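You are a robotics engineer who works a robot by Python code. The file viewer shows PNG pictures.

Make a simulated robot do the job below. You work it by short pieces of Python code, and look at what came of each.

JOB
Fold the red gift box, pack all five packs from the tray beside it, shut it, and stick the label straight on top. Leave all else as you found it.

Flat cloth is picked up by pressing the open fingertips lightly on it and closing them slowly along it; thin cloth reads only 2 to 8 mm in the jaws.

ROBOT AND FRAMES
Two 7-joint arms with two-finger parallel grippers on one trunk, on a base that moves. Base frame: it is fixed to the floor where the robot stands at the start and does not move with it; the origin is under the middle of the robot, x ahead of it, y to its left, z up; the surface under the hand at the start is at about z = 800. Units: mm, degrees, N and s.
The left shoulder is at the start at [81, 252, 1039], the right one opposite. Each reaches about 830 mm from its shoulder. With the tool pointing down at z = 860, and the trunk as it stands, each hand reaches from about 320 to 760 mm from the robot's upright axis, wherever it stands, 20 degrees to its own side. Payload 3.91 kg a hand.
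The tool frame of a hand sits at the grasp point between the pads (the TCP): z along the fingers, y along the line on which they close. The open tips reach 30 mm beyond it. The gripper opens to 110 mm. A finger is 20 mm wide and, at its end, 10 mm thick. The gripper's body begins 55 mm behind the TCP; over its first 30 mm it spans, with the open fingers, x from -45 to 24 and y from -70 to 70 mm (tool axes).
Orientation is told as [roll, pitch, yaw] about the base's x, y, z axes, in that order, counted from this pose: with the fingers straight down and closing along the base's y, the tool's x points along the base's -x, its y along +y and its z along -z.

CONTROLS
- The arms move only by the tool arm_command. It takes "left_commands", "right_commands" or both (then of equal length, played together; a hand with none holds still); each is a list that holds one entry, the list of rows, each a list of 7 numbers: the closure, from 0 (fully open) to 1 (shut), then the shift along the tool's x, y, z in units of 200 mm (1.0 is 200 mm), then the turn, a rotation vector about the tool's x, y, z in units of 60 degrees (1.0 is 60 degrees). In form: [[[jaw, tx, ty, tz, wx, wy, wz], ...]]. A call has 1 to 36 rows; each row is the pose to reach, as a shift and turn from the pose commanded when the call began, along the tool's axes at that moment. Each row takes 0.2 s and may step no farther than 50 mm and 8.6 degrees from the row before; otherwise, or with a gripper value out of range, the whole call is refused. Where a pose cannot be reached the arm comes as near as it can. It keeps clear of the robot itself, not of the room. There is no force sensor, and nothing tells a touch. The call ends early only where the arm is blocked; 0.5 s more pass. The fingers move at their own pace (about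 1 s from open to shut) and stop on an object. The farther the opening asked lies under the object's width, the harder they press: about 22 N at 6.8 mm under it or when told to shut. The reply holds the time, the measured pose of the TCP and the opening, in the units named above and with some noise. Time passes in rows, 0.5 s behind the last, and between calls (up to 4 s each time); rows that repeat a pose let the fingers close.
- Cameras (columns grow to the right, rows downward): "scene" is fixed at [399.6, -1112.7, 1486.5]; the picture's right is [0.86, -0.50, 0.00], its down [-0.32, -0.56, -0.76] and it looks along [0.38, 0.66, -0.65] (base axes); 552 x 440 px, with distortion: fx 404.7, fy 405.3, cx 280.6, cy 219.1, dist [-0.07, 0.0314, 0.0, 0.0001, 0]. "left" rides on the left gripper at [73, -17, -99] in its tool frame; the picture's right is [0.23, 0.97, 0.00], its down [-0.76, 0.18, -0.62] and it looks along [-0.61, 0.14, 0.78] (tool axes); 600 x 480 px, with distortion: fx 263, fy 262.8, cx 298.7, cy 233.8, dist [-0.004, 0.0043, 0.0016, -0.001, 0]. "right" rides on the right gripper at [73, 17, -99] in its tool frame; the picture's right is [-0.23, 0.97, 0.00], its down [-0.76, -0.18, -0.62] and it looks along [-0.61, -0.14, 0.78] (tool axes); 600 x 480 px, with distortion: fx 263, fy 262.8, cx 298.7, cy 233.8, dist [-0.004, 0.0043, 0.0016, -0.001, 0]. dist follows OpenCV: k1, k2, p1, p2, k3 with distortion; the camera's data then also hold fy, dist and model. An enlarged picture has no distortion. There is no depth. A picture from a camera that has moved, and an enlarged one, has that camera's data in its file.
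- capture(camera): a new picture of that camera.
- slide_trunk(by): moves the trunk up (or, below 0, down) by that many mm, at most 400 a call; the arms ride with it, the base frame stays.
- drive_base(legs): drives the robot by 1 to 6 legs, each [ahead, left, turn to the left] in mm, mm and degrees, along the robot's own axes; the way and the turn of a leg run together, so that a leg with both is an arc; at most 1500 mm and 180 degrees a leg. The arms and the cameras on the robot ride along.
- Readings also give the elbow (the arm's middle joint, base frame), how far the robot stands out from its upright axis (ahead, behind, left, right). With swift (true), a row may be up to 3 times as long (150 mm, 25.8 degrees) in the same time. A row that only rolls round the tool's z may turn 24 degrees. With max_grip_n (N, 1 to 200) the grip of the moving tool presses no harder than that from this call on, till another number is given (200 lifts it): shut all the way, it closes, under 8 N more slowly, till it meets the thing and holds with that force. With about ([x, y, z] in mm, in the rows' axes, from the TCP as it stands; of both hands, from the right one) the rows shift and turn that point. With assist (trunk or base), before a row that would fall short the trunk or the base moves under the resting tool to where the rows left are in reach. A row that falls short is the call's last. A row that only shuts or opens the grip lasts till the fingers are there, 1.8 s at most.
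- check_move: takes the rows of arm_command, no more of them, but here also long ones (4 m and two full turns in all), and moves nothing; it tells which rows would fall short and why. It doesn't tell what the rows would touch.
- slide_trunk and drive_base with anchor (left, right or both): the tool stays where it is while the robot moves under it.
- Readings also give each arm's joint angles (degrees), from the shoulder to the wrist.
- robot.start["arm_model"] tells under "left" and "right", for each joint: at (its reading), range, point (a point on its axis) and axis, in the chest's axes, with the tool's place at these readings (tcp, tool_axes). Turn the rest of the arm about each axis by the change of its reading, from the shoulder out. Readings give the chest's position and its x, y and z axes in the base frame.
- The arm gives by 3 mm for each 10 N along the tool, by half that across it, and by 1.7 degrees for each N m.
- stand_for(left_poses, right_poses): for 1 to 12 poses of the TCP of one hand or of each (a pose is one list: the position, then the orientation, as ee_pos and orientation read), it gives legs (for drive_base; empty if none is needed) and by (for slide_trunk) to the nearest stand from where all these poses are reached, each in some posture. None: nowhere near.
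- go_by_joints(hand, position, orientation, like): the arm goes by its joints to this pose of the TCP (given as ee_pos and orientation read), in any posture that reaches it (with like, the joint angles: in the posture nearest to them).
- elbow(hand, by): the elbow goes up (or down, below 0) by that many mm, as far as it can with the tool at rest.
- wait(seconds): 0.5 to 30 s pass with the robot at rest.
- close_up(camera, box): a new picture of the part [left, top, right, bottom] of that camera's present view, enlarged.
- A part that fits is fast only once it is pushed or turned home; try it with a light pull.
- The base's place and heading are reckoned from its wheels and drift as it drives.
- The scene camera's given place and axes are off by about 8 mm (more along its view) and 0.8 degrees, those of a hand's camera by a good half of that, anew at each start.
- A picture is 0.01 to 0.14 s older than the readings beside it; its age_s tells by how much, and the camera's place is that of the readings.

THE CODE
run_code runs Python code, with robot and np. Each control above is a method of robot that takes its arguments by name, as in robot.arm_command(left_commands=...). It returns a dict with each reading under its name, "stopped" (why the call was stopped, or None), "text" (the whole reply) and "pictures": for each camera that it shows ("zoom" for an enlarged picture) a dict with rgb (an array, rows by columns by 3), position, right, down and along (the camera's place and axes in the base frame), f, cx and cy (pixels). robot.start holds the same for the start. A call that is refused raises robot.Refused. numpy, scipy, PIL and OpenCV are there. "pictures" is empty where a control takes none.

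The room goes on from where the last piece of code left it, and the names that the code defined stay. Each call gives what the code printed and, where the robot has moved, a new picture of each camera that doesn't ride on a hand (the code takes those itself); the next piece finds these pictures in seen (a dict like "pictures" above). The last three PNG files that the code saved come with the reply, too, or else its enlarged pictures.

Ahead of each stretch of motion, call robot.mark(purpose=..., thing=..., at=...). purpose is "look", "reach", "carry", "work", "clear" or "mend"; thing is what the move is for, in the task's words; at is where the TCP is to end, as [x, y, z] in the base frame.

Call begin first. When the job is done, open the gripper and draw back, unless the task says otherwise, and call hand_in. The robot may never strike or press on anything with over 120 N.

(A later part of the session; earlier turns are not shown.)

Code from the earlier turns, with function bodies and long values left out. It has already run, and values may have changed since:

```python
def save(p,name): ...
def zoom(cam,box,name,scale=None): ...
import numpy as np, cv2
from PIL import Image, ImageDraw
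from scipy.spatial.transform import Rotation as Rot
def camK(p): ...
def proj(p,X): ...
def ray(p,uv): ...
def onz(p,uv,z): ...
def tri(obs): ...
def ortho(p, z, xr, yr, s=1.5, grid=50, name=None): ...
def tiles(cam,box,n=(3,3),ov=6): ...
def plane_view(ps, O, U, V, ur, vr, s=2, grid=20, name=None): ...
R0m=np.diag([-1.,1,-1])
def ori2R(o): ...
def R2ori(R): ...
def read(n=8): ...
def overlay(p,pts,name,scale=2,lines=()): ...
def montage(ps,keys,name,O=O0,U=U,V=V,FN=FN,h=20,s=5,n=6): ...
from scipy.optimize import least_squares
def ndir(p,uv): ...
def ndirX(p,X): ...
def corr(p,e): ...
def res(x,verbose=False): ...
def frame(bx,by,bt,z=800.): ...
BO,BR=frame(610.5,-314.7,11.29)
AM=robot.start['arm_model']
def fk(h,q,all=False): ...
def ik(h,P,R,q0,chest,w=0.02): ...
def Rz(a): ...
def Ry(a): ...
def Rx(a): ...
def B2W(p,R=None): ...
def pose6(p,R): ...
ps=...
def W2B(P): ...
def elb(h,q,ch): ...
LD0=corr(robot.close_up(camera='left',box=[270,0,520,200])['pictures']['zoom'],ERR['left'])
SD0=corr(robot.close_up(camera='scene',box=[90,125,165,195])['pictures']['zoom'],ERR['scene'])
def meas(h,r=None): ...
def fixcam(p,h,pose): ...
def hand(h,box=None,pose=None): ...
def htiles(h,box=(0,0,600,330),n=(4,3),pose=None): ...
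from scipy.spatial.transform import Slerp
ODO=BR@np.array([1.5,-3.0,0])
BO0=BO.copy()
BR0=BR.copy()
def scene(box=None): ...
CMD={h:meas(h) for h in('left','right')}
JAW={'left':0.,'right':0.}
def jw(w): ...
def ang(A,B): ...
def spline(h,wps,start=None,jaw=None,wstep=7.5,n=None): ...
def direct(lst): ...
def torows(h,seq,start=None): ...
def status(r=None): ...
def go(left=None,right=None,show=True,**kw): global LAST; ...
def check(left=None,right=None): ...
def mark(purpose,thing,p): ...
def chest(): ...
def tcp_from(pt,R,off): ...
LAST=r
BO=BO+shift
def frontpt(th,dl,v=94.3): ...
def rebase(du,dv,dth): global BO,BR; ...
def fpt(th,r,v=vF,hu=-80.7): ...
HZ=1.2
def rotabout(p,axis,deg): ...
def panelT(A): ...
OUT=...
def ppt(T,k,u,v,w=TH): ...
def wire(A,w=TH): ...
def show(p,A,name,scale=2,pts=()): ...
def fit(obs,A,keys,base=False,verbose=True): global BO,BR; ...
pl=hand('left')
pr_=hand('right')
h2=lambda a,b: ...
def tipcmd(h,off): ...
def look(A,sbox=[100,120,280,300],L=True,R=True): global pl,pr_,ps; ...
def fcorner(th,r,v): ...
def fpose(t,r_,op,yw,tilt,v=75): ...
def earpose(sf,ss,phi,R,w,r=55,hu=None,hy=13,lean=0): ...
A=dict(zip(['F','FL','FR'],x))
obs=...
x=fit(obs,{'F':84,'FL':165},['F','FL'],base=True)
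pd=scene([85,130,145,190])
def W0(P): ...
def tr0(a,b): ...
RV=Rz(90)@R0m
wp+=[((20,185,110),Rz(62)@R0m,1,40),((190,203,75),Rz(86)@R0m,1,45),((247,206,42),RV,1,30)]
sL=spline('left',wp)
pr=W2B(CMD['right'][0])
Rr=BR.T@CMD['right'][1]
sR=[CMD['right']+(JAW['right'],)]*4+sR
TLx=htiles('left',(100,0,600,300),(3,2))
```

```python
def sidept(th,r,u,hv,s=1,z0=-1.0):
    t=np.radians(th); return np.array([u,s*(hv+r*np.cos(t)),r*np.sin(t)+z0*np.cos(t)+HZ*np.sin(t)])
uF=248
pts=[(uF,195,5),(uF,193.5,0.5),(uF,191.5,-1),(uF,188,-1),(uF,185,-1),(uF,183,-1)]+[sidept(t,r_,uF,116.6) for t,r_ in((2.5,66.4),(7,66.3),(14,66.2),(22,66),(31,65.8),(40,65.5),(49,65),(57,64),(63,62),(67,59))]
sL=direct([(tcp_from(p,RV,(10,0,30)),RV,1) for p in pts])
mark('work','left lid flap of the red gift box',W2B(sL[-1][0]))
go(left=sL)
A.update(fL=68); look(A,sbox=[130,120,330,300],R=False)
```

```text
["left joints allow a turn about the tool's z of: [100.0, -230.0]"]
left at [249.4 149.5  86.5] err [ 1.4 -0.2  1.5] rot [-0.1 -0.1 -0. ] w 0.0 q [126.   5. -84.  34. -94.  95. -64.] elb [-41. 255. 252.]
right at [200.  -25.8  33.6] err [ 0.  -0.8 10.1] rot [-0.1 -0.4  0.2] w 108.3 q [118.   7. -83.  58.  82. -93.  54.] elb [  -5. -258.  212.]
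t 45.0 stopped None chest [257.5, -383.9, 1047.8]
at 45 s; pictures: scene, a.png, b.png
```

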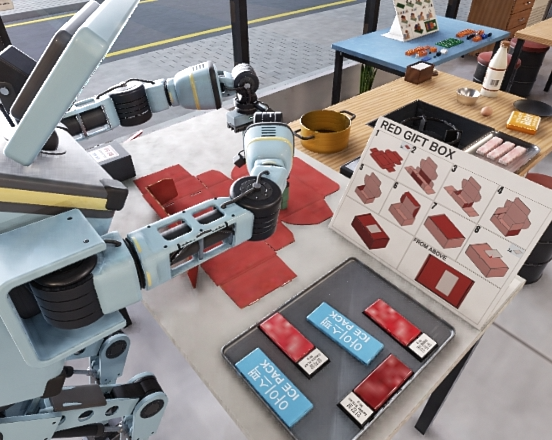

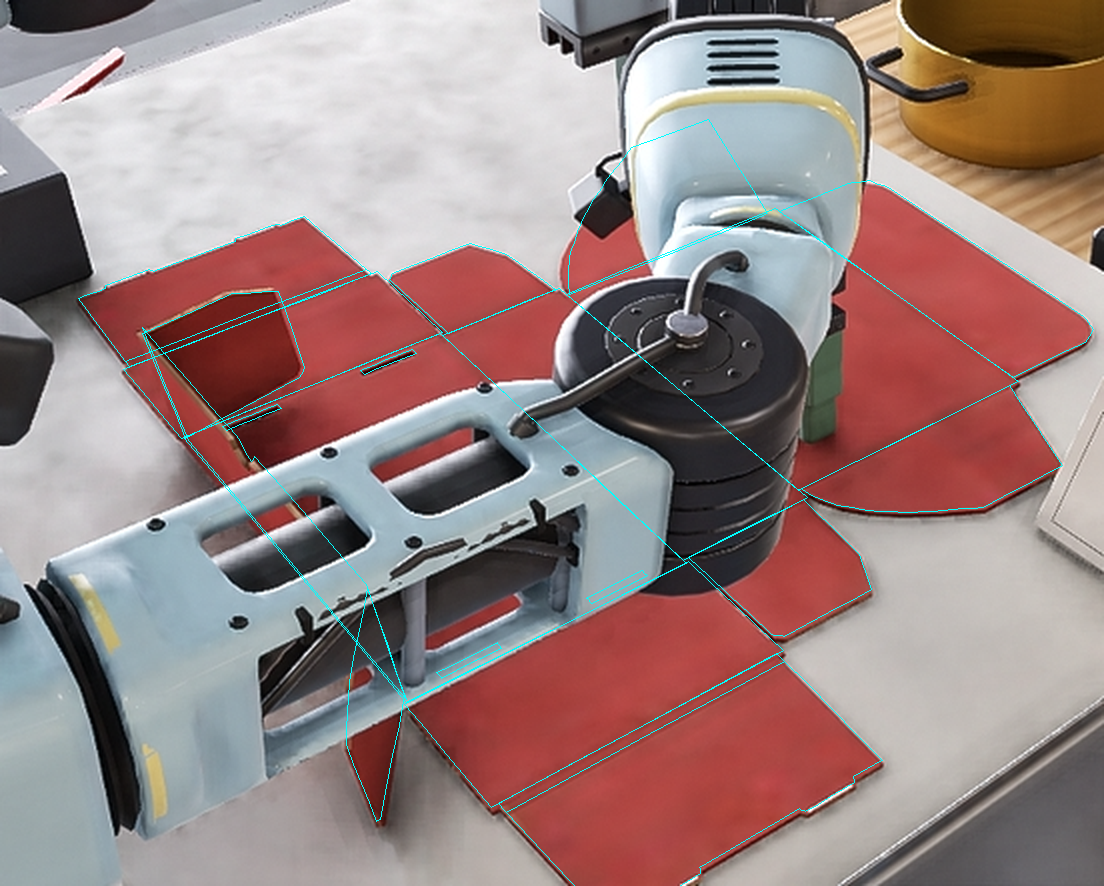

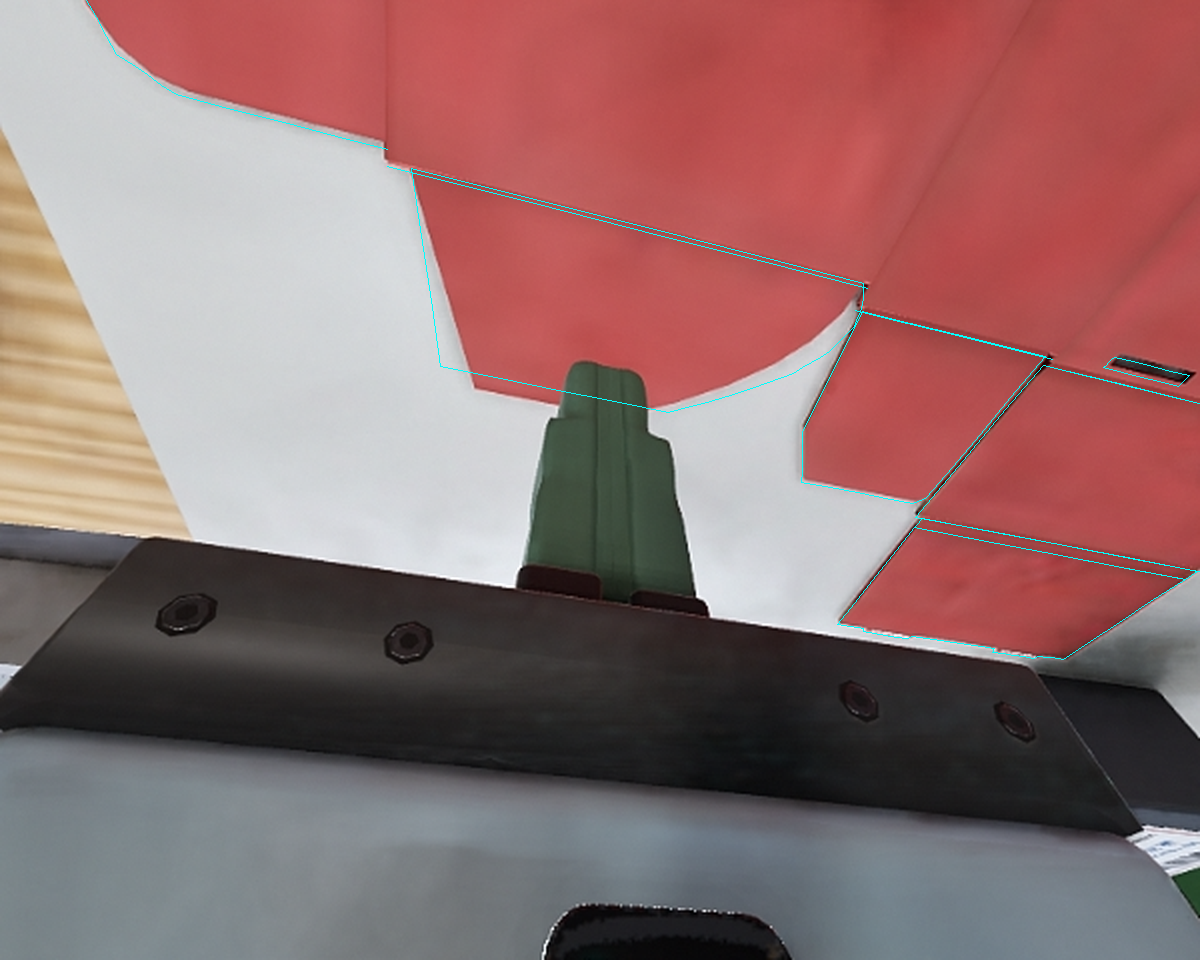

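```python
op=80; RP=Rx(-2.2)@R0m; offP=(0,op/2,30); print(RP[:,1])
sL=spline('left',[((248,156,70),Rz(40)@R0m,jw(55),30),(tcp_from((uF,194,9),RP,offP),RP,jw(op),25)])
sL+=direct([(tcp_from(p,RP,offP),RP,jw(op)) for p in ((uF,193.5,3),(uF,193,-1),(uF,191,-2),(uF,187.5,-2),(uF,185,-2),(uF,183,-2))])
check(left=sL)
mark('mend','left lid flap of the red gift box',W2B(sL[-1][0]))
go(left=sL)
print('L tip',W2B(meas('left')[0]+meas('left')[1]@offP))
A.update(fL=0); show(hand('left'),A,'a.png'); Image.fromarray(hand('left',[330,170,430,250])['rgb']).resize((1200,958)).save('b.png')
```

```text
[ 0.    1.   -0.04]
every row is in reach
["left joints allow a turn about the tool's z of: [10.0, -320.0]"]
left at [248.8 147.4  30.9] err [0.8 3.2 1.4] rot [0.3 0.  0.3] w 81.0 q [ 121.    5.  -85.   35.  -94.   90. -154.] elb [-40. 255. 222.]
right at [200.  -25.8  33.6] err [ 0.  -0.8 10.1] rot [ 0.  -0.4  0.2] w 108.3 q [118.   7. -83.  58.  82. -93.  54.] elb [  -4. -259.  213.]
t 48.9 stopped None chest [256.9, -383.4, 1047.9]
L tip [248.62 186.39  -0.41]
at 49 s; pictures: scene, a.png, b.png
```

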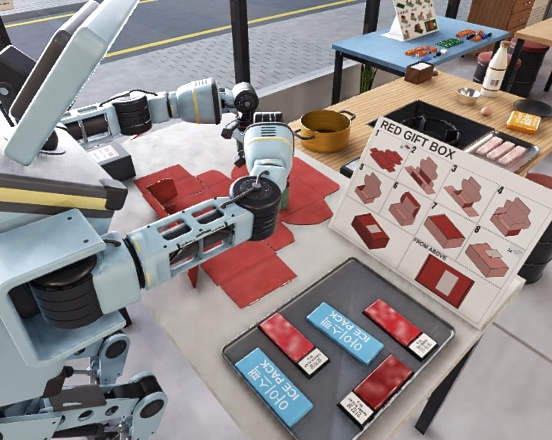

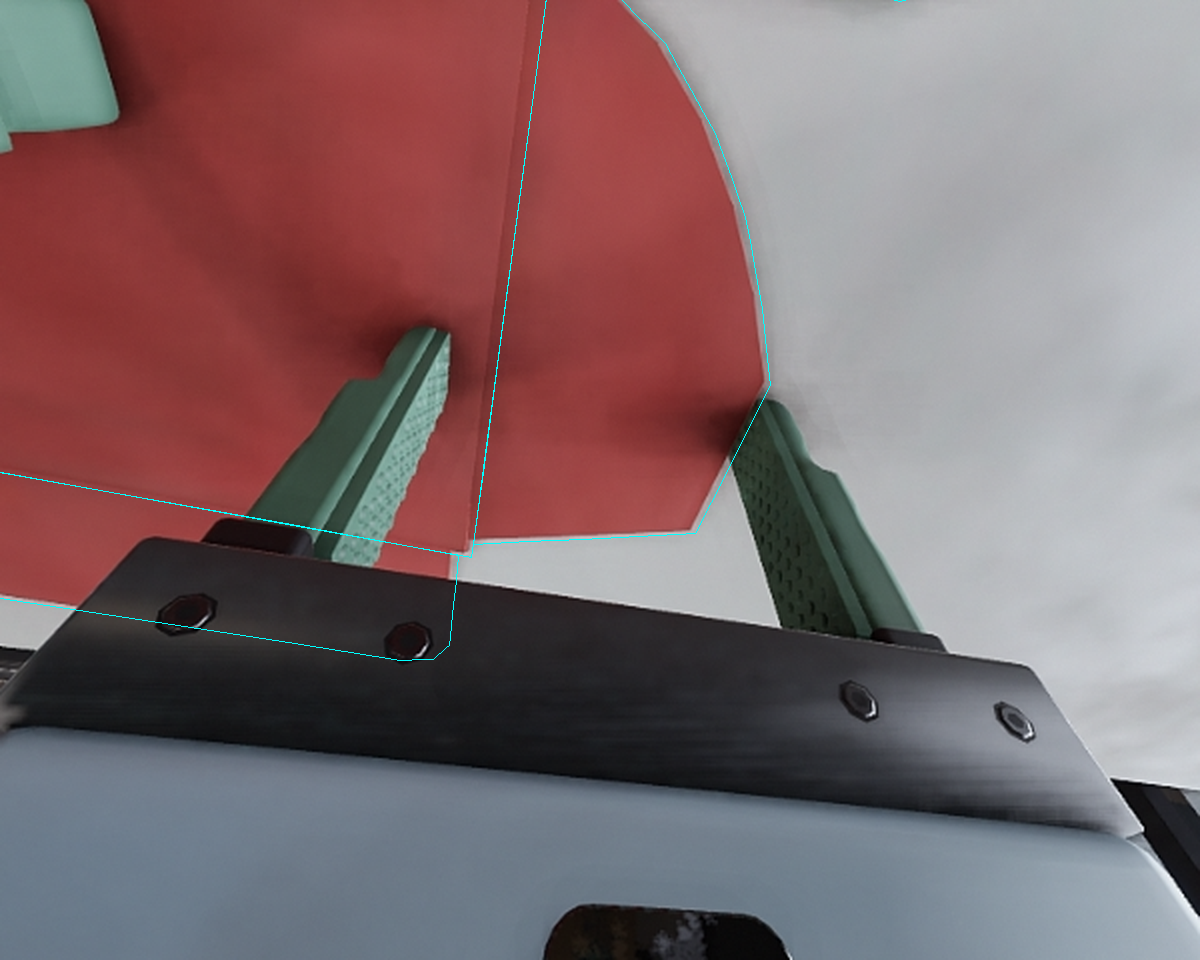

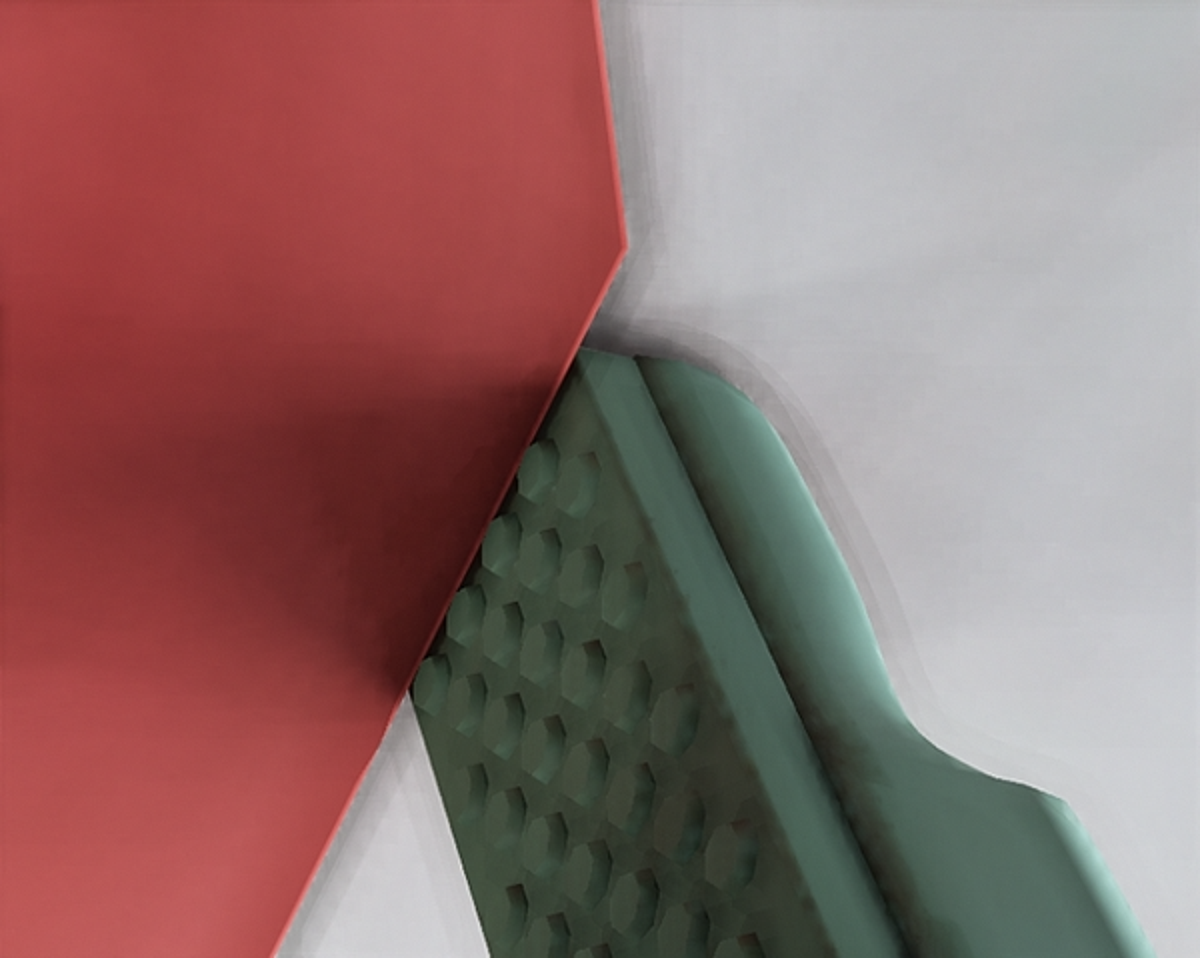

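```python
pts=[(uF,182,-2)]+[sidept(t,r_,uF,116.2,z0=-2) for t,r_ in((3,65.5),(8,65.3),(15,65.2),(23,65),(31,65))]
sL=direct([(tcp_from(p,RP,offP),RP,jw(op)) for p in pts])
mark('work','left lid flap of the red gift box',W2B(sL[-1][0]))
go(left=sL)
print('L tip',W2B(meas('left')[0]+meas('left')[1]@offP))
A.update(fL=30); show(hand('left'),A,'a.png'); Image.fromarray(hand('left',[330,170,430,250])['rgb']).resize((1200,958)).save('b.png')
```

```text
["left joints allow a turn about the tool's z of: [10.0, -320.0]"]
left at [248.7 139.1  64.5] err [0.7 6.1 0.6] rot [ 1.  -0.2  0.3] w 82.4 q [ 124.    4.  -85.   34.  -93.   92. -154.] elb [-38. 252. 241.]
right at [200.1 -26.   33.6] err [ 0.1 -1.  10.1] rot [ 0.  -0.2  0.1] w 108.3 q [118.   7. -83.  58.  82. -93.  54.] elb [  -5. -258.  213.]
t 50.7 stopped None chest [257.4, -383.3, 1047.9]
L tip [248.64 178.51  33.67]
at 51 s; pictures: scene, a.png, b.png
```

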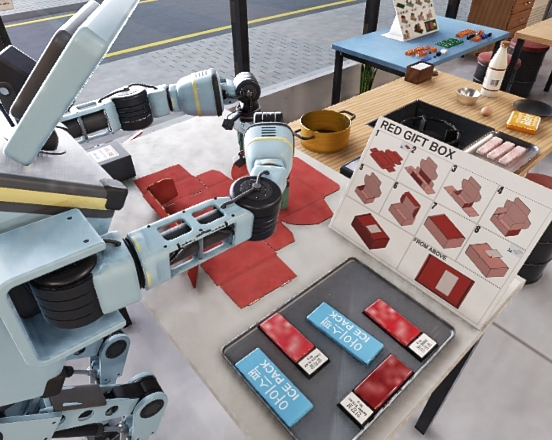

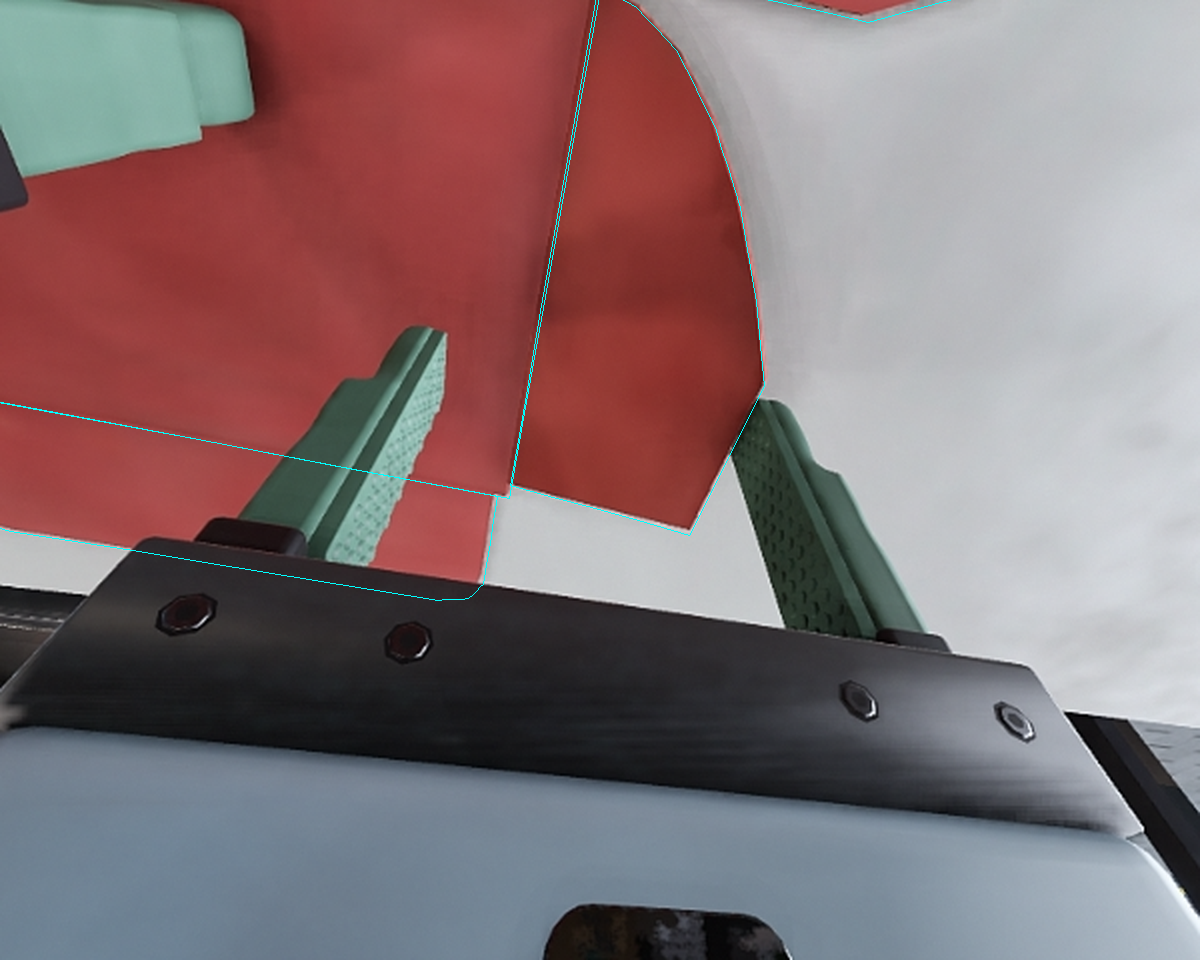

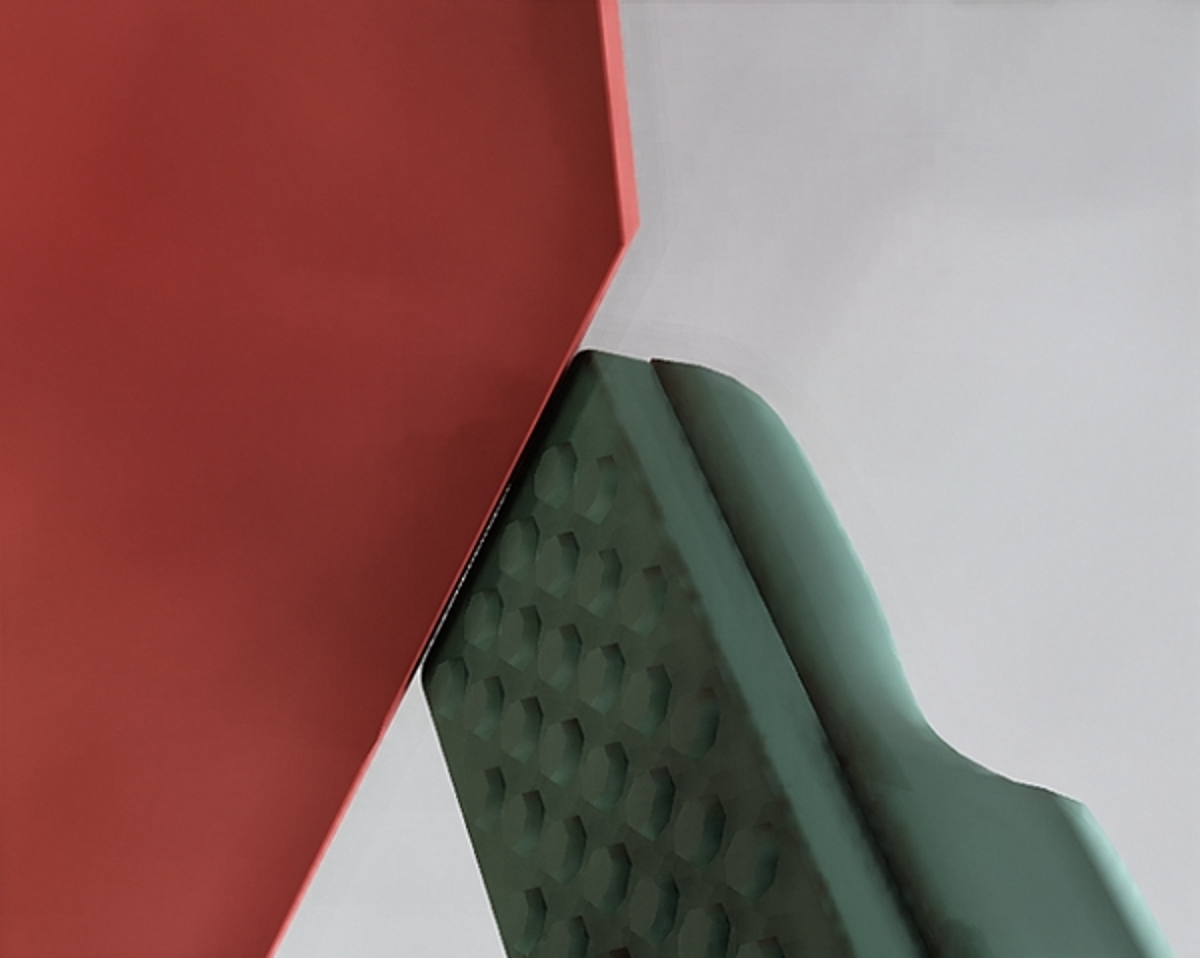

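```python
pts=[sidept(t,r_,uF,116.8,z0=-2) for t,r_ in((39,65),(48,65.2),(57,65.4),(65,65),(70,64),(72,63))]
sL=direct([(tcp_from(p,RP,offP),RP,jw(op)) for p in pts])
mark('work','left lid flap of the red gift box',W2B(sL[-1][0]))
go(left=sL)
print('L tip',W2B(meas('left')[0]+meas('left')[1]@offP))
A.update(fL=72); pl=hand('left'); show(pl,A,'a.png')
# rough solid model of a hand, for clearance checks
def gparts(h,w):
    sy=-17 if h=='left' else 17; a=w/2
    B=[('tip',(-10,10),(a,a+10),(5,30)),('tip',(-10,10),(-a-10,-a),(5,30)),('fing',(-10,10),(a,a+16),(-20,5)),('fing',(-10,10),(-a-16,-a),(-20,5)),
       ('fing',(-10,10),(a,a+20),(-42,-20)),('fing',(-10,10),(-a-20,-a),(-42,-20)),('clamp',(-13,13),(a,min(a+22,72)),(-56,-42)),('clamp',(-13,13),(max(-a-22,-72),-a),(-56,-42)),
       ('body',(-24,24),(-66,66),(-105,-55)),('block',(-45,-24),(-20,20),(-102,-58)),('cam',(56,96),(sy-19,sy+19),(-124,-82)),('brkt',(30,75),(sy-10,sy+10),(-140,-110)),
       ('wrist',(-40,40),(-40,40),(-150,-105)),('wrist',(-52,52),(-52,52),(-240,-150))]
    return B
from matplotlib.path import Path as MP
GRID={}
for k in OUT:
    poly=np.array(OUT[k][0],float); lo,hi=poly.min(0),poly.max(0)
    g=np.stack(np.meshgrid(np.arange(lo[0],hi[0],4),np.arange(lo[1],hi[1],4)),-1).reshape(-1,2); g=g[MP(poly).contains_points(g)]
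    e=np.vstack([np.linspace(a,b,int(np.linalg.norm(a-b)/2)+2) for a,b in zip(poly,np.roll(poly,-1,0))]); g=np.vstack([g,e]); GRID[k]=np.c_[g,np.full(len(g),HZ),np.ones(len(g))]
def boxpts(lo,hi,st=6):
    g=np.stack(np.meshgrid(*[np.linspace(a,b,int((b-a)/st)+2) for a,b in zip(lo,hi)]),-1).reshape(-1,3); return g
HOLD=BO0+boxpts((-135,315,56),(-26,437,68))@BR0.T
def clear(h,p,R,w,A,lim=8,extra={}):
    T=panelT(A); clouds={k:(GRID[k]@T[k].T)[:,:3] for k in OUT}; clouds['holder']=(HOLD-BO)@BR; clouds.update(extra); out={}
    for nm,*b in gparts(h,w):
        b=np.array(b,float); c=b.mean(1); hs=(b[:,1]-b[:,0])/2
        z=(np.array(p)+R@c)[2]-np.abs(R[2])@hs
        if z<lim: out[nm,'table']=min(out.get((nm,'table'),99),round(z,1))
        for k,X in clouds.items():
            q=np.abs((X-p)@R-c)-hs; d=(np.linalg.norm(np.maximum(q,0),axis=1)+np.minimum(q.max(1),0)).min()-1.2
            if d<lim: out[nm,k]=min(out.get((nm,k),99),round(d,1))
    return {a+'/'+b:float(v) for (a,b),v in out.items()}
```

```text
["left joints allow a turn about the tool's z of: [10.0, -30.0]"]
left at [247.5  98.9  92.4] err [-0.5  1.4  0.4] rot [0.2 0.1 0.1] w 80.6 q [ 127.   -3.  -84.   26.  -92.   94. -154.] elb [-40. 210. 257.]
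right at [200.1 -26.   33.6] err [ 0.1 -1.  10.1] rot [ 0.  -0.3  0.2] w 108.3 q [118.   7. -83.  58.  82. -93.  54.] elb [  -5. -258.  213.]
t 52.1 stopped None chest [257.4, -383.9, 1047.8]
L tip [247.43 137.79  61.02]
Traceback (most recent call last):
  File "code45", line 16, in <module>
    from matplotlib.path import Path as MP
ModuleNotFoundError: No module named 'matplotlib'
at 52 s; pictures: scene, a.png
```

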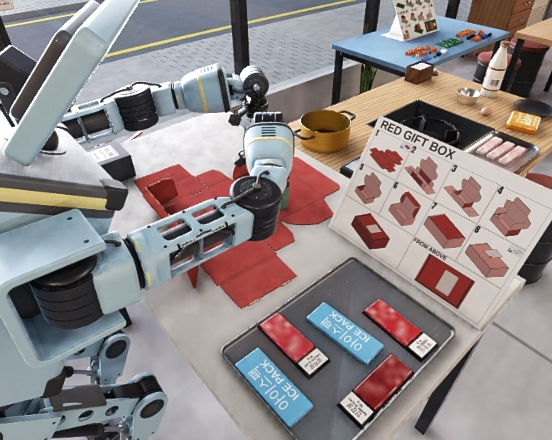

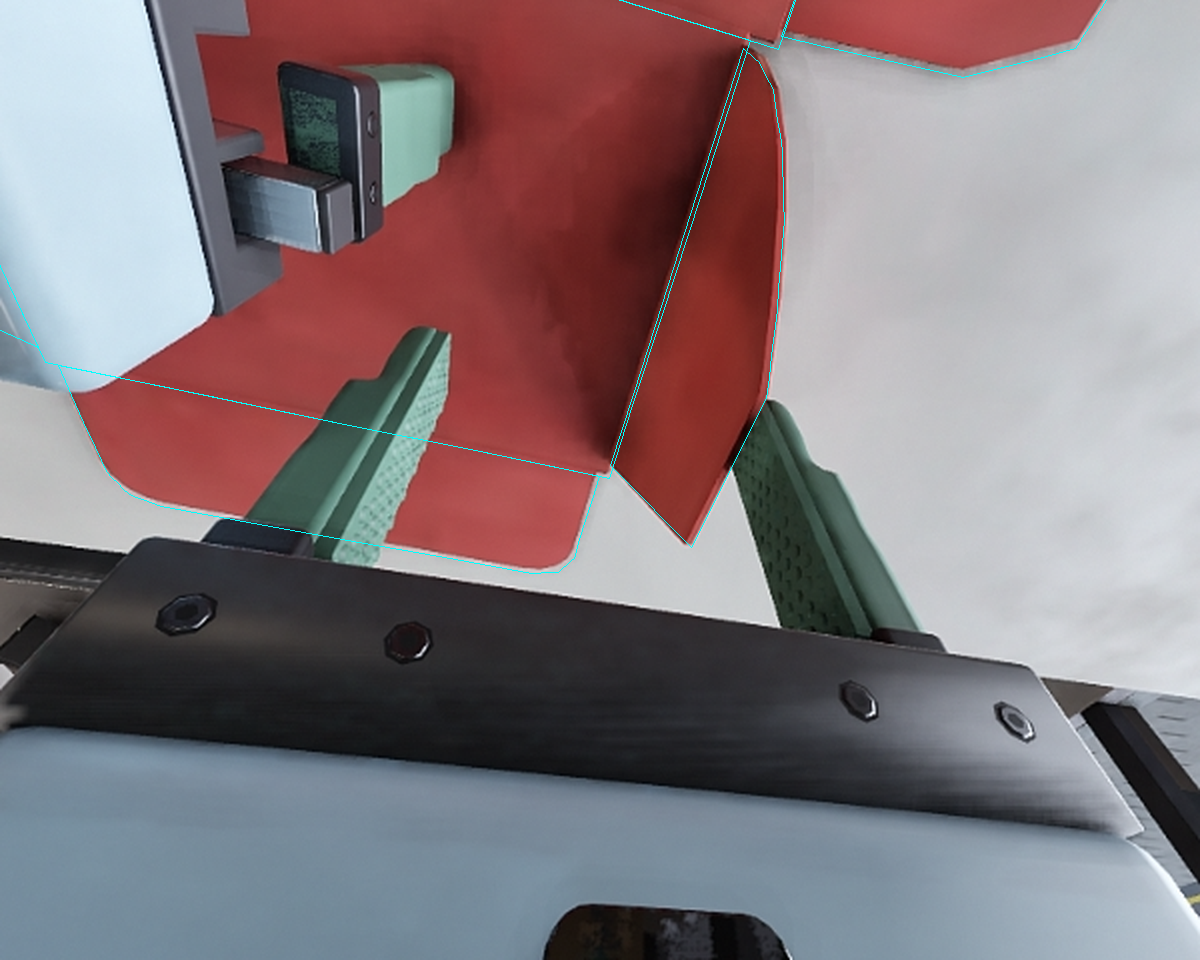

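```python
GRID={}
for k in OUT:
    poly=np.array(OUT[k][0],float); lo,hi=poly.min(0),poly.max(0)
    g=np.stack(np.meshgrid(np.arange(lo[0],hi[0],4),np.arange(lo[1],hi[1],4)),-1).reshape(-1,2)
    g=g[[cv2.pointPolygonTest(poly.astype(np.float32),(float(a),float(b)),False)>0 for a,b in g]]
    e=np.vstack([np.linspace(a,b,int(np.linalg.norm(a-b)/2)+2) for a,b in zip(poly,np.roll(poly,-1,0))]); g=np.vstack([g,e]); GRID[k]=np.c_[g,np.full(len(g),HZ),np.ones(len(g))]
def boxpts(lo,hi,st=6):
    return np.stack(np.meshgrid(*[np.linspace(a,b,int((b-a)/st)+2) for a,b in zip(lo,hi)]),-1).reshape(-1,3)
HOLD=BO0+boxpts((-135,315,56),(-26,437,68))@BR0.T
def clear(h,p,R,w,A,lim=8,extra={}):
    T=panelT(A); clouds={k:(GRID[k]@T[k].T)[:,:3] for k in OUT}; clouds['holder']=(HOLD-BO)@BR; clouds.update(extra); out={}
    for nm,*b in gparts(h,w):
        b=np.array(b,float); c=b.mean(1); hs=(b[:,1]-b[:,0])/2
        z=(np.array(p)+R@c)[2]-np.abs(R[2])@hs
        if z<lim: out[nm,'table']=min(out.get((nm,'table'),99),round(z,1))
        for k,X in clouds.items():
            q=np.abs((X-p)@R-c)-hs; d=(np.linalg.norm(np.maximum(q,0),axis=1)+np.minimum(q.max(1),0)).min()-1.2
            if d<lim: out[nm,k]=min(out.get((nm,k),99),round(d,1))
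    return {a+'/'+b:float(v) for (a,b),v in out.items()}
def mkR(z,x):
    z=np.array(z,float); z/=np.linalg.norm(z); x=np.array(x,float); x-=z*(x@z); x/=np.linalg.norm(x); return np.stack([x,np.cross(z,x),z],1)
def pokeR(roll,gam,e):
    t=np.radians(roll); ad=np.array([np.cos(t),0,np.sin(t)]); n=np.array([-np.sin(t),0,np.cos(t)]); g=np.radians(gam); e=np.radians(e)
    z=np.cos(g)*(np.array([0,-1,0])*np.cos(e)-ad*np.sin(e))-n*np.sin(g); return mkR(z,n)
def backpose(th,a,vt,roll,gam,e):
    R=pokeR(roll,gam,e); t=np.radians(th); ad=np.array([np.cos(t),0,np.sin(t)]); n=np.array([-np.sin(t),0,np.cos(t)])
    cs=[np.array([sx,sy,30.]) for sx in(-10,10) for sy in(-10,10)]; h=np.array([n@(R@c) for c in cs]); wts=np.exp((h-h.max())/0.7); c=(np.array(cs)*wts[:,None]).sum(0)/wts.sum()
    pt=np.array([81.5,vt,HZ])+a*ad-1.2*n; return tcp_from(pt,R,c),R
Re=pokeR(0,27,0)
plan=[]
plan.append((tcp_from((uF,198,13),Re,(0,0,30)),Re,dict(B=0,fL=29)))
plan.append((tcp_from((uF,166,13),Re,(0,0,30)),Re,dict(B=0,fL=29)))
for th,a,vt,roll,gam,e in((9,166,135,5,22,0),(18,162,112,14,13,0),(32,152,108,30,3,4),(48,138,108,47,-5,10),(64,118,108,63,-9,17),(78,95,108,77,-12,23),(90,76,110,87,-13,27),(105,68,111,90,-13,30),(120,66,111,90,-13,31),(135,66,111,90,-13,32),(147,66,111,90,-13,32)):
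    p,R=backpose(th,a,vt,roll,gam,e); plan.append((p,R,dict(B=th,lid=min(0,100-th-(th-100)*0.25) if th>100 else 0,fL=29)))
q=np.array(LAST['left_joint angles'])
for p,R,a_ in plan:
    A2=dict(A); A2.update(a_); q,e1,e2=ik('left',*B2W(p,R),q,chest())
    print(a_['B'],p.round(0),q.round(0),round(e1,1),elb('left',q,chest())[0],clear('left',p,R,0,A2))
```

```text
0 [248. 225.  27.] [ 110.   15.  -56.   11.  -61.   93. -102.] 5.1 [-56. 316. 174.] {'tip/table': 4.1}
0 [248. 193.  27.] [ 110.   12.  -56.   11.  -61.   92. -100.] 1.8 [-53. 300. 173.] {'tip/table': 4.1, 'tip/fL': 2.0, 'fing/fL': 3.3}
9 [253. 167.  29.] [ 108.   10.  -53.   11.  -58.   89. -105.] 0.9 [-52. 290. 166.] {'tip/table': 7.3, 'block/table': 6.9}
18 [244. 143.  49.] [ 100.   16.  -48.   32.  -54.   83. -105.] 0.0 [-73. 326. 124.] {'tip/lid': -1.4, 'tip/fL': -1.4, 'fing/fL': 3.8}
32 [221. 138.  77.] [  97.   17.  -43.   37.  -50.   87. -119.] 0.0 [-81. 333. 112.] {'tip/lid': -0.6, 'tip/fL': -0.6, 'fing/fL': 6.1}
48 [189. 136. 100.] [  96.   19.  -41.   44.  -50.   93. -132.] 0.0 [-85. 341. 109.] {'tip/lid': 0.1, 'tip/fL': 0.7, 'fing/fL': 7.8}
64 [152. 134. 109.] [  94.   23.  -41.   58.  -53.   94. -139.] 0.0 [-98. 365. 102.] {'tip/lid': 0.1, 'tip/fL': 1.1, 'fing/fL': 7.9}
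78 [121. 132. 103.] [  92.   27.  -42.   70.  -58.   93. -145.] 0.0 [-113.  387.   95.] {'tip/B': 5.3, 'tip/lid': -0.1, 'tip/fL': 1.5, 'fing/lid': 7.8, 'fing/fL': 7.8}
90 [100. 131.  94.] [  89.   31.  -42.   80.  -63.   90. -148.] 0.0 [-128.  405.   89.] {'tip/B': 0.0, 'tip/lid': 0.3, 'tip/BL': 3.5, 'tip/fL': 2.6, 'fing/BL': 5.8}
105 [ 82. 129.  89.] [  88.   34.  -42.   87.  -65.   87. -146.] 0.0 [-140.  418.   86.] {'tip/B': 0.1, 'tip/lid': 3.5, 'tip/BL': 5.3, 'tip/fL': 6.6, 'fing/BL': 7.6}
120 [ 66. 129.  81.] [  86.   35.  -42.   92.  -66.   86. -145.] 0.0 [-150.  426.   81.] {'tip/B': 0.8, 'tip/BL': 6.6, 'tip/lid': 7.6}
135 [ 52. 129.  71.] [  84.   37.  -43.   95.  -67.   85. -144.] 0.0 [-160.  433.   76.] {'tip/B': 1.0, 'tip/BL': 7.5}
147 [ 43. 129.  61.] [  82.   38.  -43.   97.  -67.   84. -145.] 0.0 [-168.  437.   71.] {'tip/B': 0.8, 'tip/BL': 7.8}
at 52 s; pictures: none, as the robot has not moved
```

```python
def ike(h,P,R,q0,ew):
    cp,cR=chest(); Pc=cR.T@(P-cp); Rc=cR.T@R; rg=np.array(AM[h]['range']); q0=np.clip(q0,rg[:,0]+1,rg[:,1]-1)
    def f(q):
        p,r,pts=fk(h,q,True); return np.r_[p-Pc,np.degrees(Rot.from_matrix(r@Rc.T).as_rotvec())*3,(q-q0)*0.005,((cp+cR@pts[3])[2]-800-ew)*0.03]
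    s=least_squares(f,q0,bounds=(rg[:,0]+0.5,rg[:,1]-0.5)); e=f(s.x); return s.x,np.linalg.norm(e[:3]),np.linalg.norm(e[3:6])/3
Re=pokeR(0,27,-22)
plan=[]
plan.append((tcp_from((238,198,13),Re,(0,0,30)),Re,dict(B=0,fL=29)))
plan.append((tcp_from((248,169,13),Re,(0,0,30)),Re,dict(B=0,fL=29)))
for th,a,vt,roll,gam,e in((9,168,135,5,22,-18),(18,164,110,14,13,-12),(32,154,106,30,3,-3),(48,138,106,47,-5,8),(64,118,106,63,-9,17),(78,95,106,77,-13,23),(90,76,108,87,-15,27),(105,68,110,90,-14,30),(120,66,110,90,-13,31),(135,66,110,90,-13,32),(147,66,110,90,-13,32)):
    p,R=backpose(th,a,vt,roll,gam,e); plan.append((p,R,dict(B=th,lid=min(0,100-th-(th-100)*0.25) if th>100 else 0,fL=29)))
q=np.array(LAST['left_joint angles'])
for p,R,a_ in plan:
    A2=dict(A); A2.update(a_); q,e1,e2=ike('left',*B2W(p,R),q,210)
    print(a_['B'],p.round(0),q.round(0),round(e1,1),elb('left',q,chest())[0],clear('left',p,R,0,A2))
wp=[(tcp_from(sidept(55,64,uF,116.8),RP,offP),RP,jw(op),14),(tcp_from((uF,184,40),Rx(-8)@R0m,offP),Rx(-8)@R0m,jw(op),20)]
Rm=Slerp([0,1],Rot.from_matrix([Rx(-8)@R0m,Re]))
wp+=[((240,205,84),Rm(0.35).as_matrix(),0.7,30),((232,232,60),Rm(0.75).as_matrix(),1,30),(plan[0][0],Re,1,20)]
sL=spline('left',wp); print(len(sL)); check(left=sL)
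for P,R,j in sL: print(W2B(P).round(0),clear('left',W2B(P),BR.T@R,110*(1-j),dict(A,fL=29)))
```

```text
0 [228. 223.  27.] [ 120.   41. -107.   65.  -14.   45.  -90.] 0.0 [-120.  449.  209.] {'tip/table': 4.1}
0 [238. 194.  27.] [ 120.   37. -108.   64.  -13.   43.  -89.] 0.0 [-107.  432.  210.] {'tip/table': 4.1, 'tip/fL': 1.8, 'fing/fL': 1.4}
9 [245. 167.  28.] [ 121.   33. -114.   60.    5.   45. -108.] 0.0 [-92. 411. 209.] {'tip/table': 7.4, 'block/table': 4.5}
18 [239. 142.  48.] [ 121.   29. -120.   56.   24.   55. -129.] 0.0 [-80. 391. 209.] {'tip/lid': -1.9, 'tip/fL': -2.1, 'fing/fL': 1.3, 'body/fL': 7.1}
32 [220. 137.  76.] [ 122.   25. -125.   49.   32.   73. -148.] 0.0 [-71. 371. 210.] {'tip/lid': -0.8, 'tip/fL': -0.8, 'fing/fL': 4.6, 'wrist/table': 7.9}
48 [188. 134.  99.] [ 121.   24. -117.   46.   19.   84. -158.] 0.0 [-69. 367. 210.] {'tip/lid': -0.1, 'tip/fL': 0.9, 'fing/fL': 7.2}
64 [152. 132. 109.] [ 120.   31. -101.   58.   -5.   81. -162.] 0.0 [-85. 399. 211.] {'tip/lid': 0.0, 'tip/fL': 1.4, 'fing/lid': 7.5, 'fing/fL': 7.0}
78 [121. 130. 102.] [ 119.   36.  -95.   69.  -18.   77. -166.] 0.0 [-100.  423.  210.] {'tip/B': 5.3, 'tip/lid': -0.0, 'tip/fL': 2.0, 'fing/lid': 7.0, 'fing/fL': 7.0}
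90 [101. 129.  93.] [ 118.   40.  -92.   78.  -27.   72. -168.] 0.0 [-114.  441.  210.] {'tip/B': -0.0, 'tip/lid': 0.3, 'tip/BL': 4.5, 'tip/fL': 3.4, 'fing/BL': 6.6}
105 [ 82. 128.  89.] [ 118.   43.  -91.   86.  -33.   67. -165.] 0.0 [-128.  458.  210.] {'tip/B': 0.1, 'tip/lid': 3.5, 'tip/BL': 5.9, 'tip/fL': 7.0, 'fing/BL': 7.8}
120 [ 66. 128.  81.] [ 118.   46.  -92.   92.  -35.   64. -163.] 0.0 [-138.  469.  210.] {'tip/B': 1.0, 'tip/BL': 7.1, 'tip/lid': 7.6}
135 [ 52. 128.  71.] [ 118.   47.  -93.   95.  -36.   62. -163.] 0.0 [-145.  475.  210.] {'tip/B': 1.0}
147 [ 43. 128.  61.] [ 118.   48.  -95.   97.  -36.   60. -164.] 0.0 [-149.  479.  210.] {'tip/B': 0.9}
19
every row is in reach
[248. 110.  86.] {}
[248. 127.  80.] {}
[248. 147.  75.] {'tip/fL': 4.0}
[247. 161.  76.] {}
[246. 173.  78.] {}
[244. 184.  80.] {}
[243. 193.  82.] {}
[241. 201.  84.] {}
[240. 207.  84.] {}
[238. 213.  82.] {}
[237. 219.  80.] {}
[235. 224.  76.] {}
[234. 228.  71.] {}
[233. 231.  66.] {}
[232. 232.  60.] {}
[231. 232.  54.] {}
[230. 230.  46.] {}
[229. 227.  37.] {}
[228. 223.  27.] {'tip/table': 4.1}
at 52 s; pictures: scene
```

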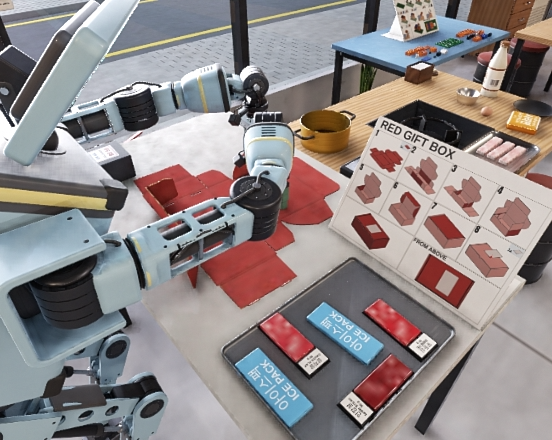

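```python
sR=spline('right',[((199,-25,41),R0m,0,12),((150,-22,54),R0m,0,35),((20,0,54),R0m,0,42),((-18,5,42),R0m,0,22),((-20,5,33),R0m,0,8),((-20,5,22),R0m,0,6)])
sR=[CMD['right']+(JAW['right'],)]*4+sR
check(left=sL,right=sR)
mark('reach','lid of the red gift box',W2B(sL[-1][0]))
go(left=sL,right=sR)
A.update(fL=29); look(A,sbox=[130,120,330,300])
```

```text
every row is in reach
["left joints allow a turn about the tool's z of: [100.0, -290.0]", "right joints allow a turn about the tool's z of: [70.0, -270.0]", 'stopped in row 19 (left hand): the arm was blocked; the commanded pose is now the measured one']
STOPPED stopped in row 19 (left hand): the arm was blocked; the commanded pose is now the measured one
left at [234.2 222.9  48.9] err [ 6.2  0.1 22.3] rot [ 1.7 -3.3 -3.6] w 0.0 q [100.  38. -63.  63. -55.  60. -74.] elb [-125.  438.  139.]
right at [-20.7   6.6  33.3] err [-0.7  1.6 11.3] rot [ 0.  -0.2  0.2] w 108.3 q [115.  14. -84. 109.  84. -96.  98.] elb [  -5. -302.  189.]
t 57.3 stopped stopped in row 19 (left hand): the arm was blocked; the commanded pose is now the measured one chest [257.8, -384.8, 1049.2]
at 57 s; pictures: scene, a.png, b.png, c.png
```

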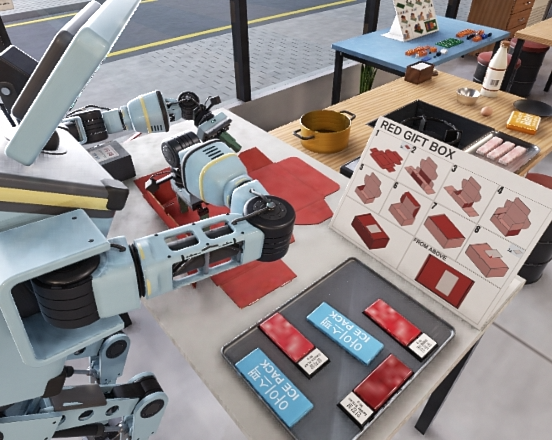

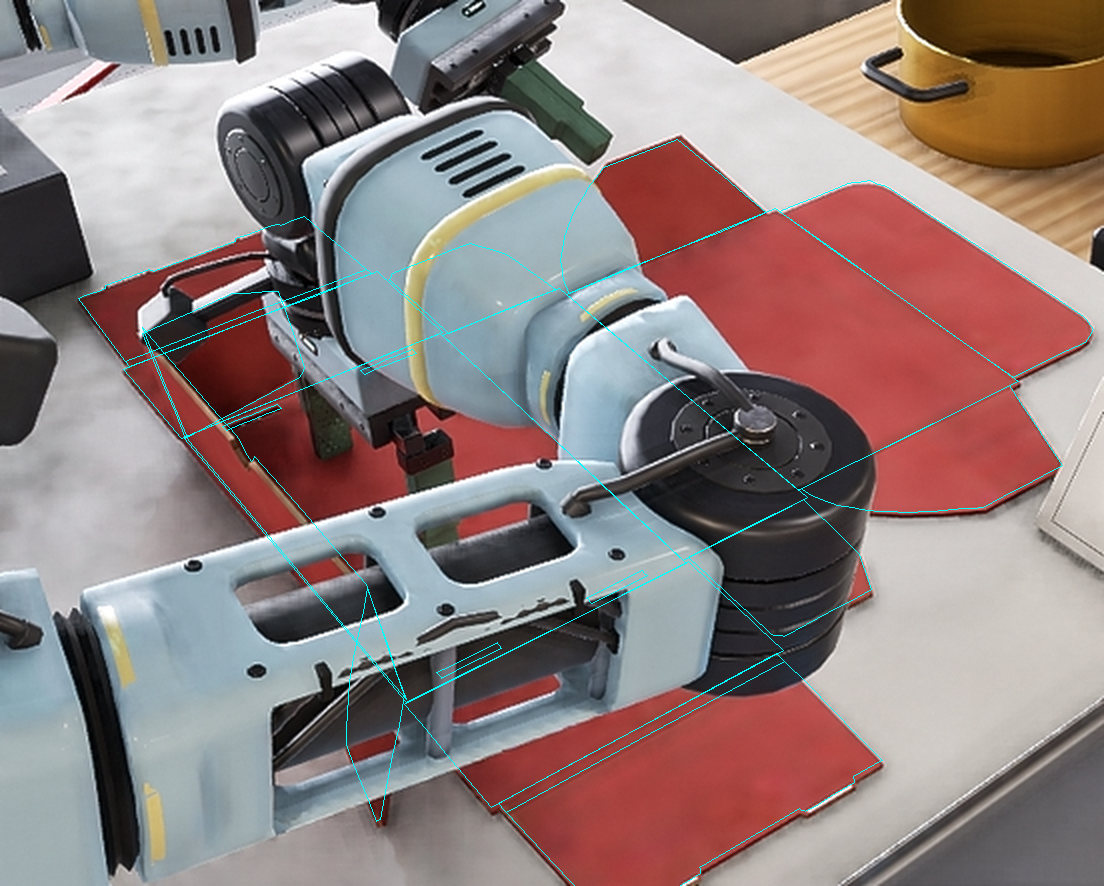

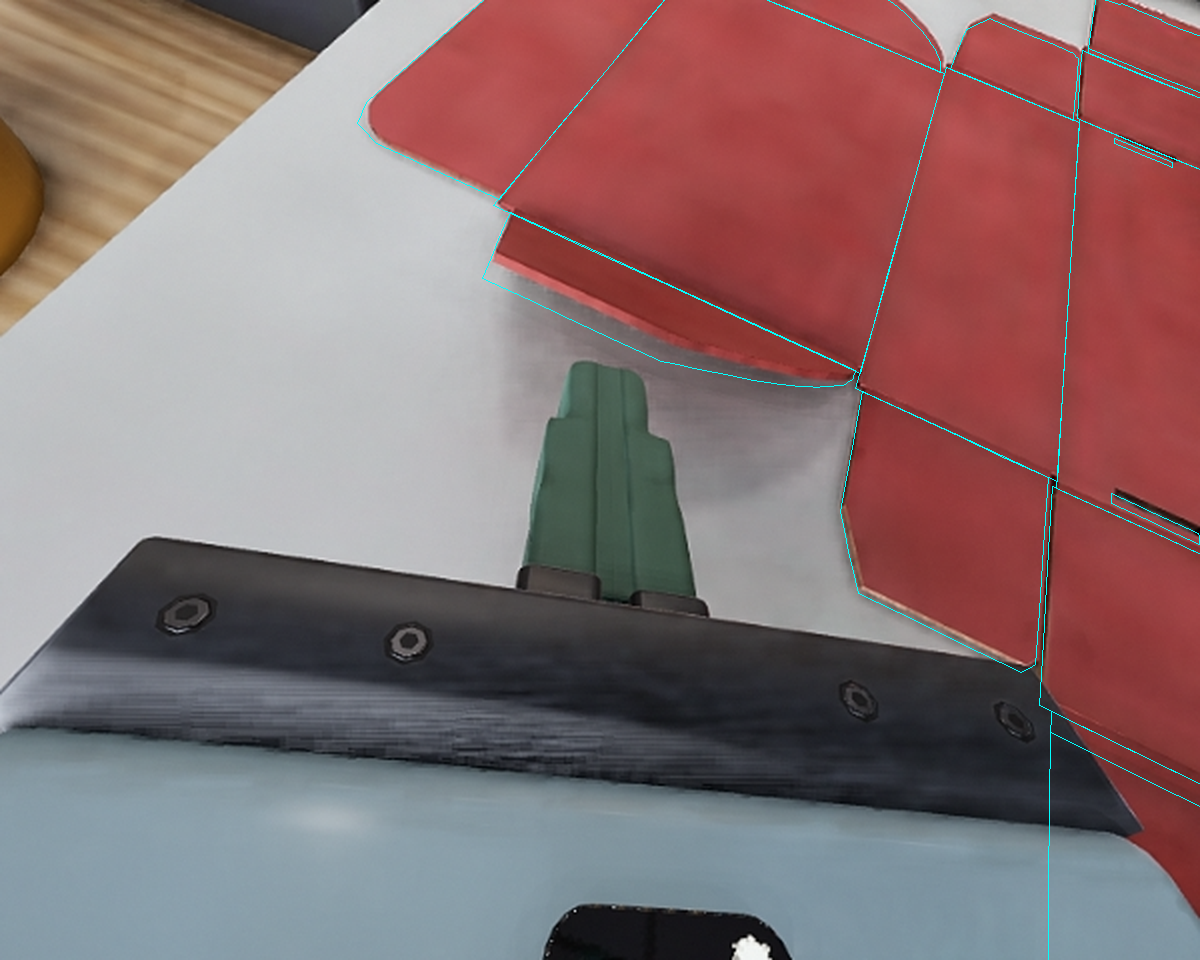

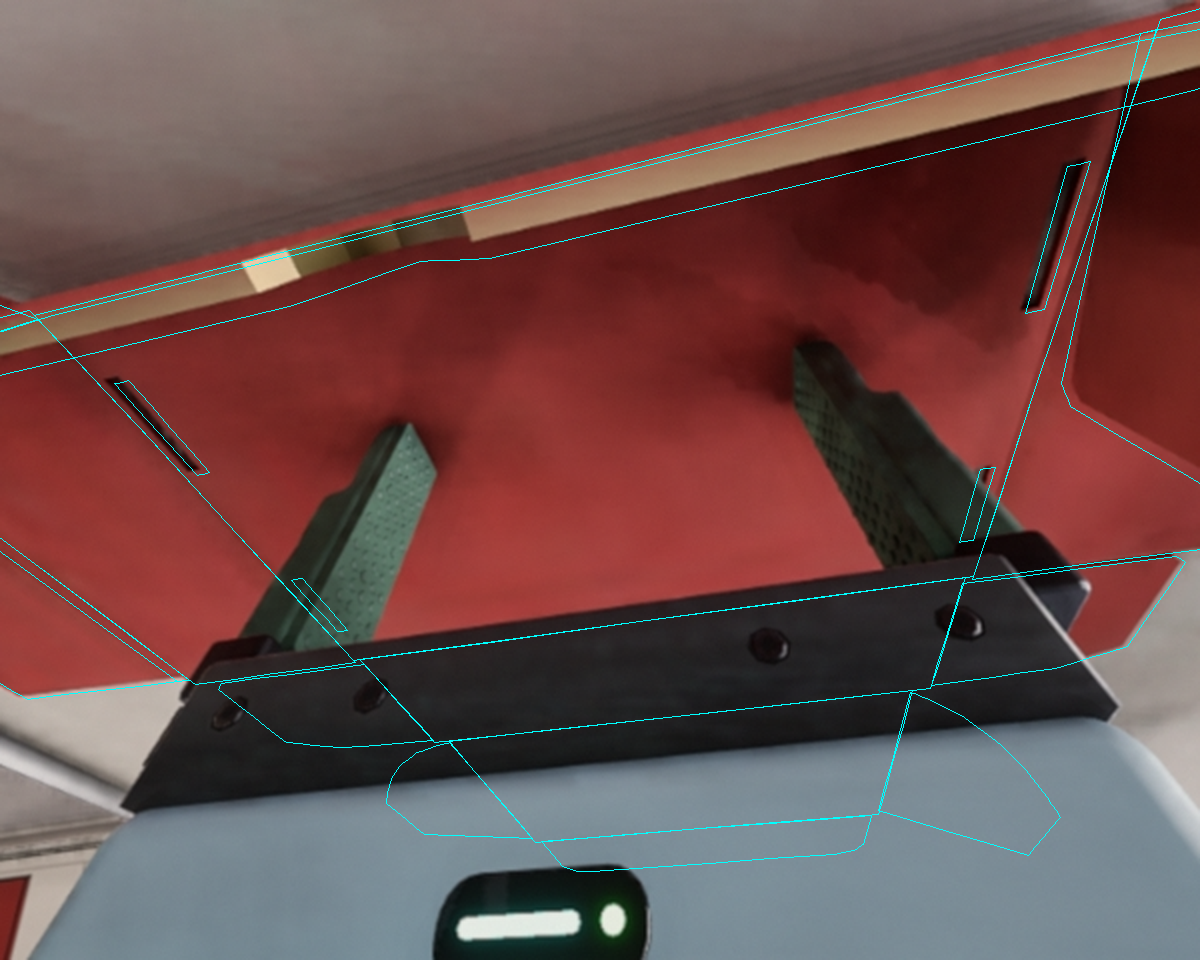

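```python
print(LAST['text'])
CMD['left']=meas('left')
pd2=scene([85,130,145,190]); Image.fromarray(pd2['rgb']).resize((1104,886)).save('a.png')
Image.fromarray(scene([30,80,190,200])['rgb']).resize((1104,886)).save('b.png')
d=cv2.absdiff(pd['rgb'],pd2['rgb']); Image.fromarray(np.clip(d*3,0,255).astype(np.uint8)).resize((1104,886)).save('c.png')
```

```text
time: 57.3
left_ee_pos: [827.0, -64.3, 848.9]
left_orientation: [-7.9, 62.3, 108.9]
left_width: 0.0
left_joint angles: [100.4, 38.5, -63.4, 62.7, -54.6, 59.7, -74.3]
left_elbow: [442.8, 101.5, 939.4]
right_ee_pos: [602.6, -312.1, 833.3]
right_orientation: [0.0, -0.2, 7.7]
right_width: 108.3
right_joint angles: [115.4, 14.4, -83.9, 109.2, 83.5, -96.4, 97.8]
right_elbow: [658.3, -616.1, 989.0]
left joints allow a turn about the tool's z of: [100.0, -290.0]
right joints allow a turn about the tool's z of: [70.0, -270.0]
trunk travel left (down, up): [-298.0, 216.0]
robot x, y, heading: [198.7, -397.5, 11.6]
stands out: [728.0, 316.0, 513.0, 362.0]
chest position: [257.8, -384.8, 1049.2]
chest axes: [[0.8148, 0.167, -0.5551], [-0.2008, 0.9796, 0.0], [0.5438, 0.1115, 0.8318]]
stopped in row 19 (left hand): the arm was blocked; the commanded pose is now the measured one
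at 57 s; pictures: a.png, b.png, c.png
```

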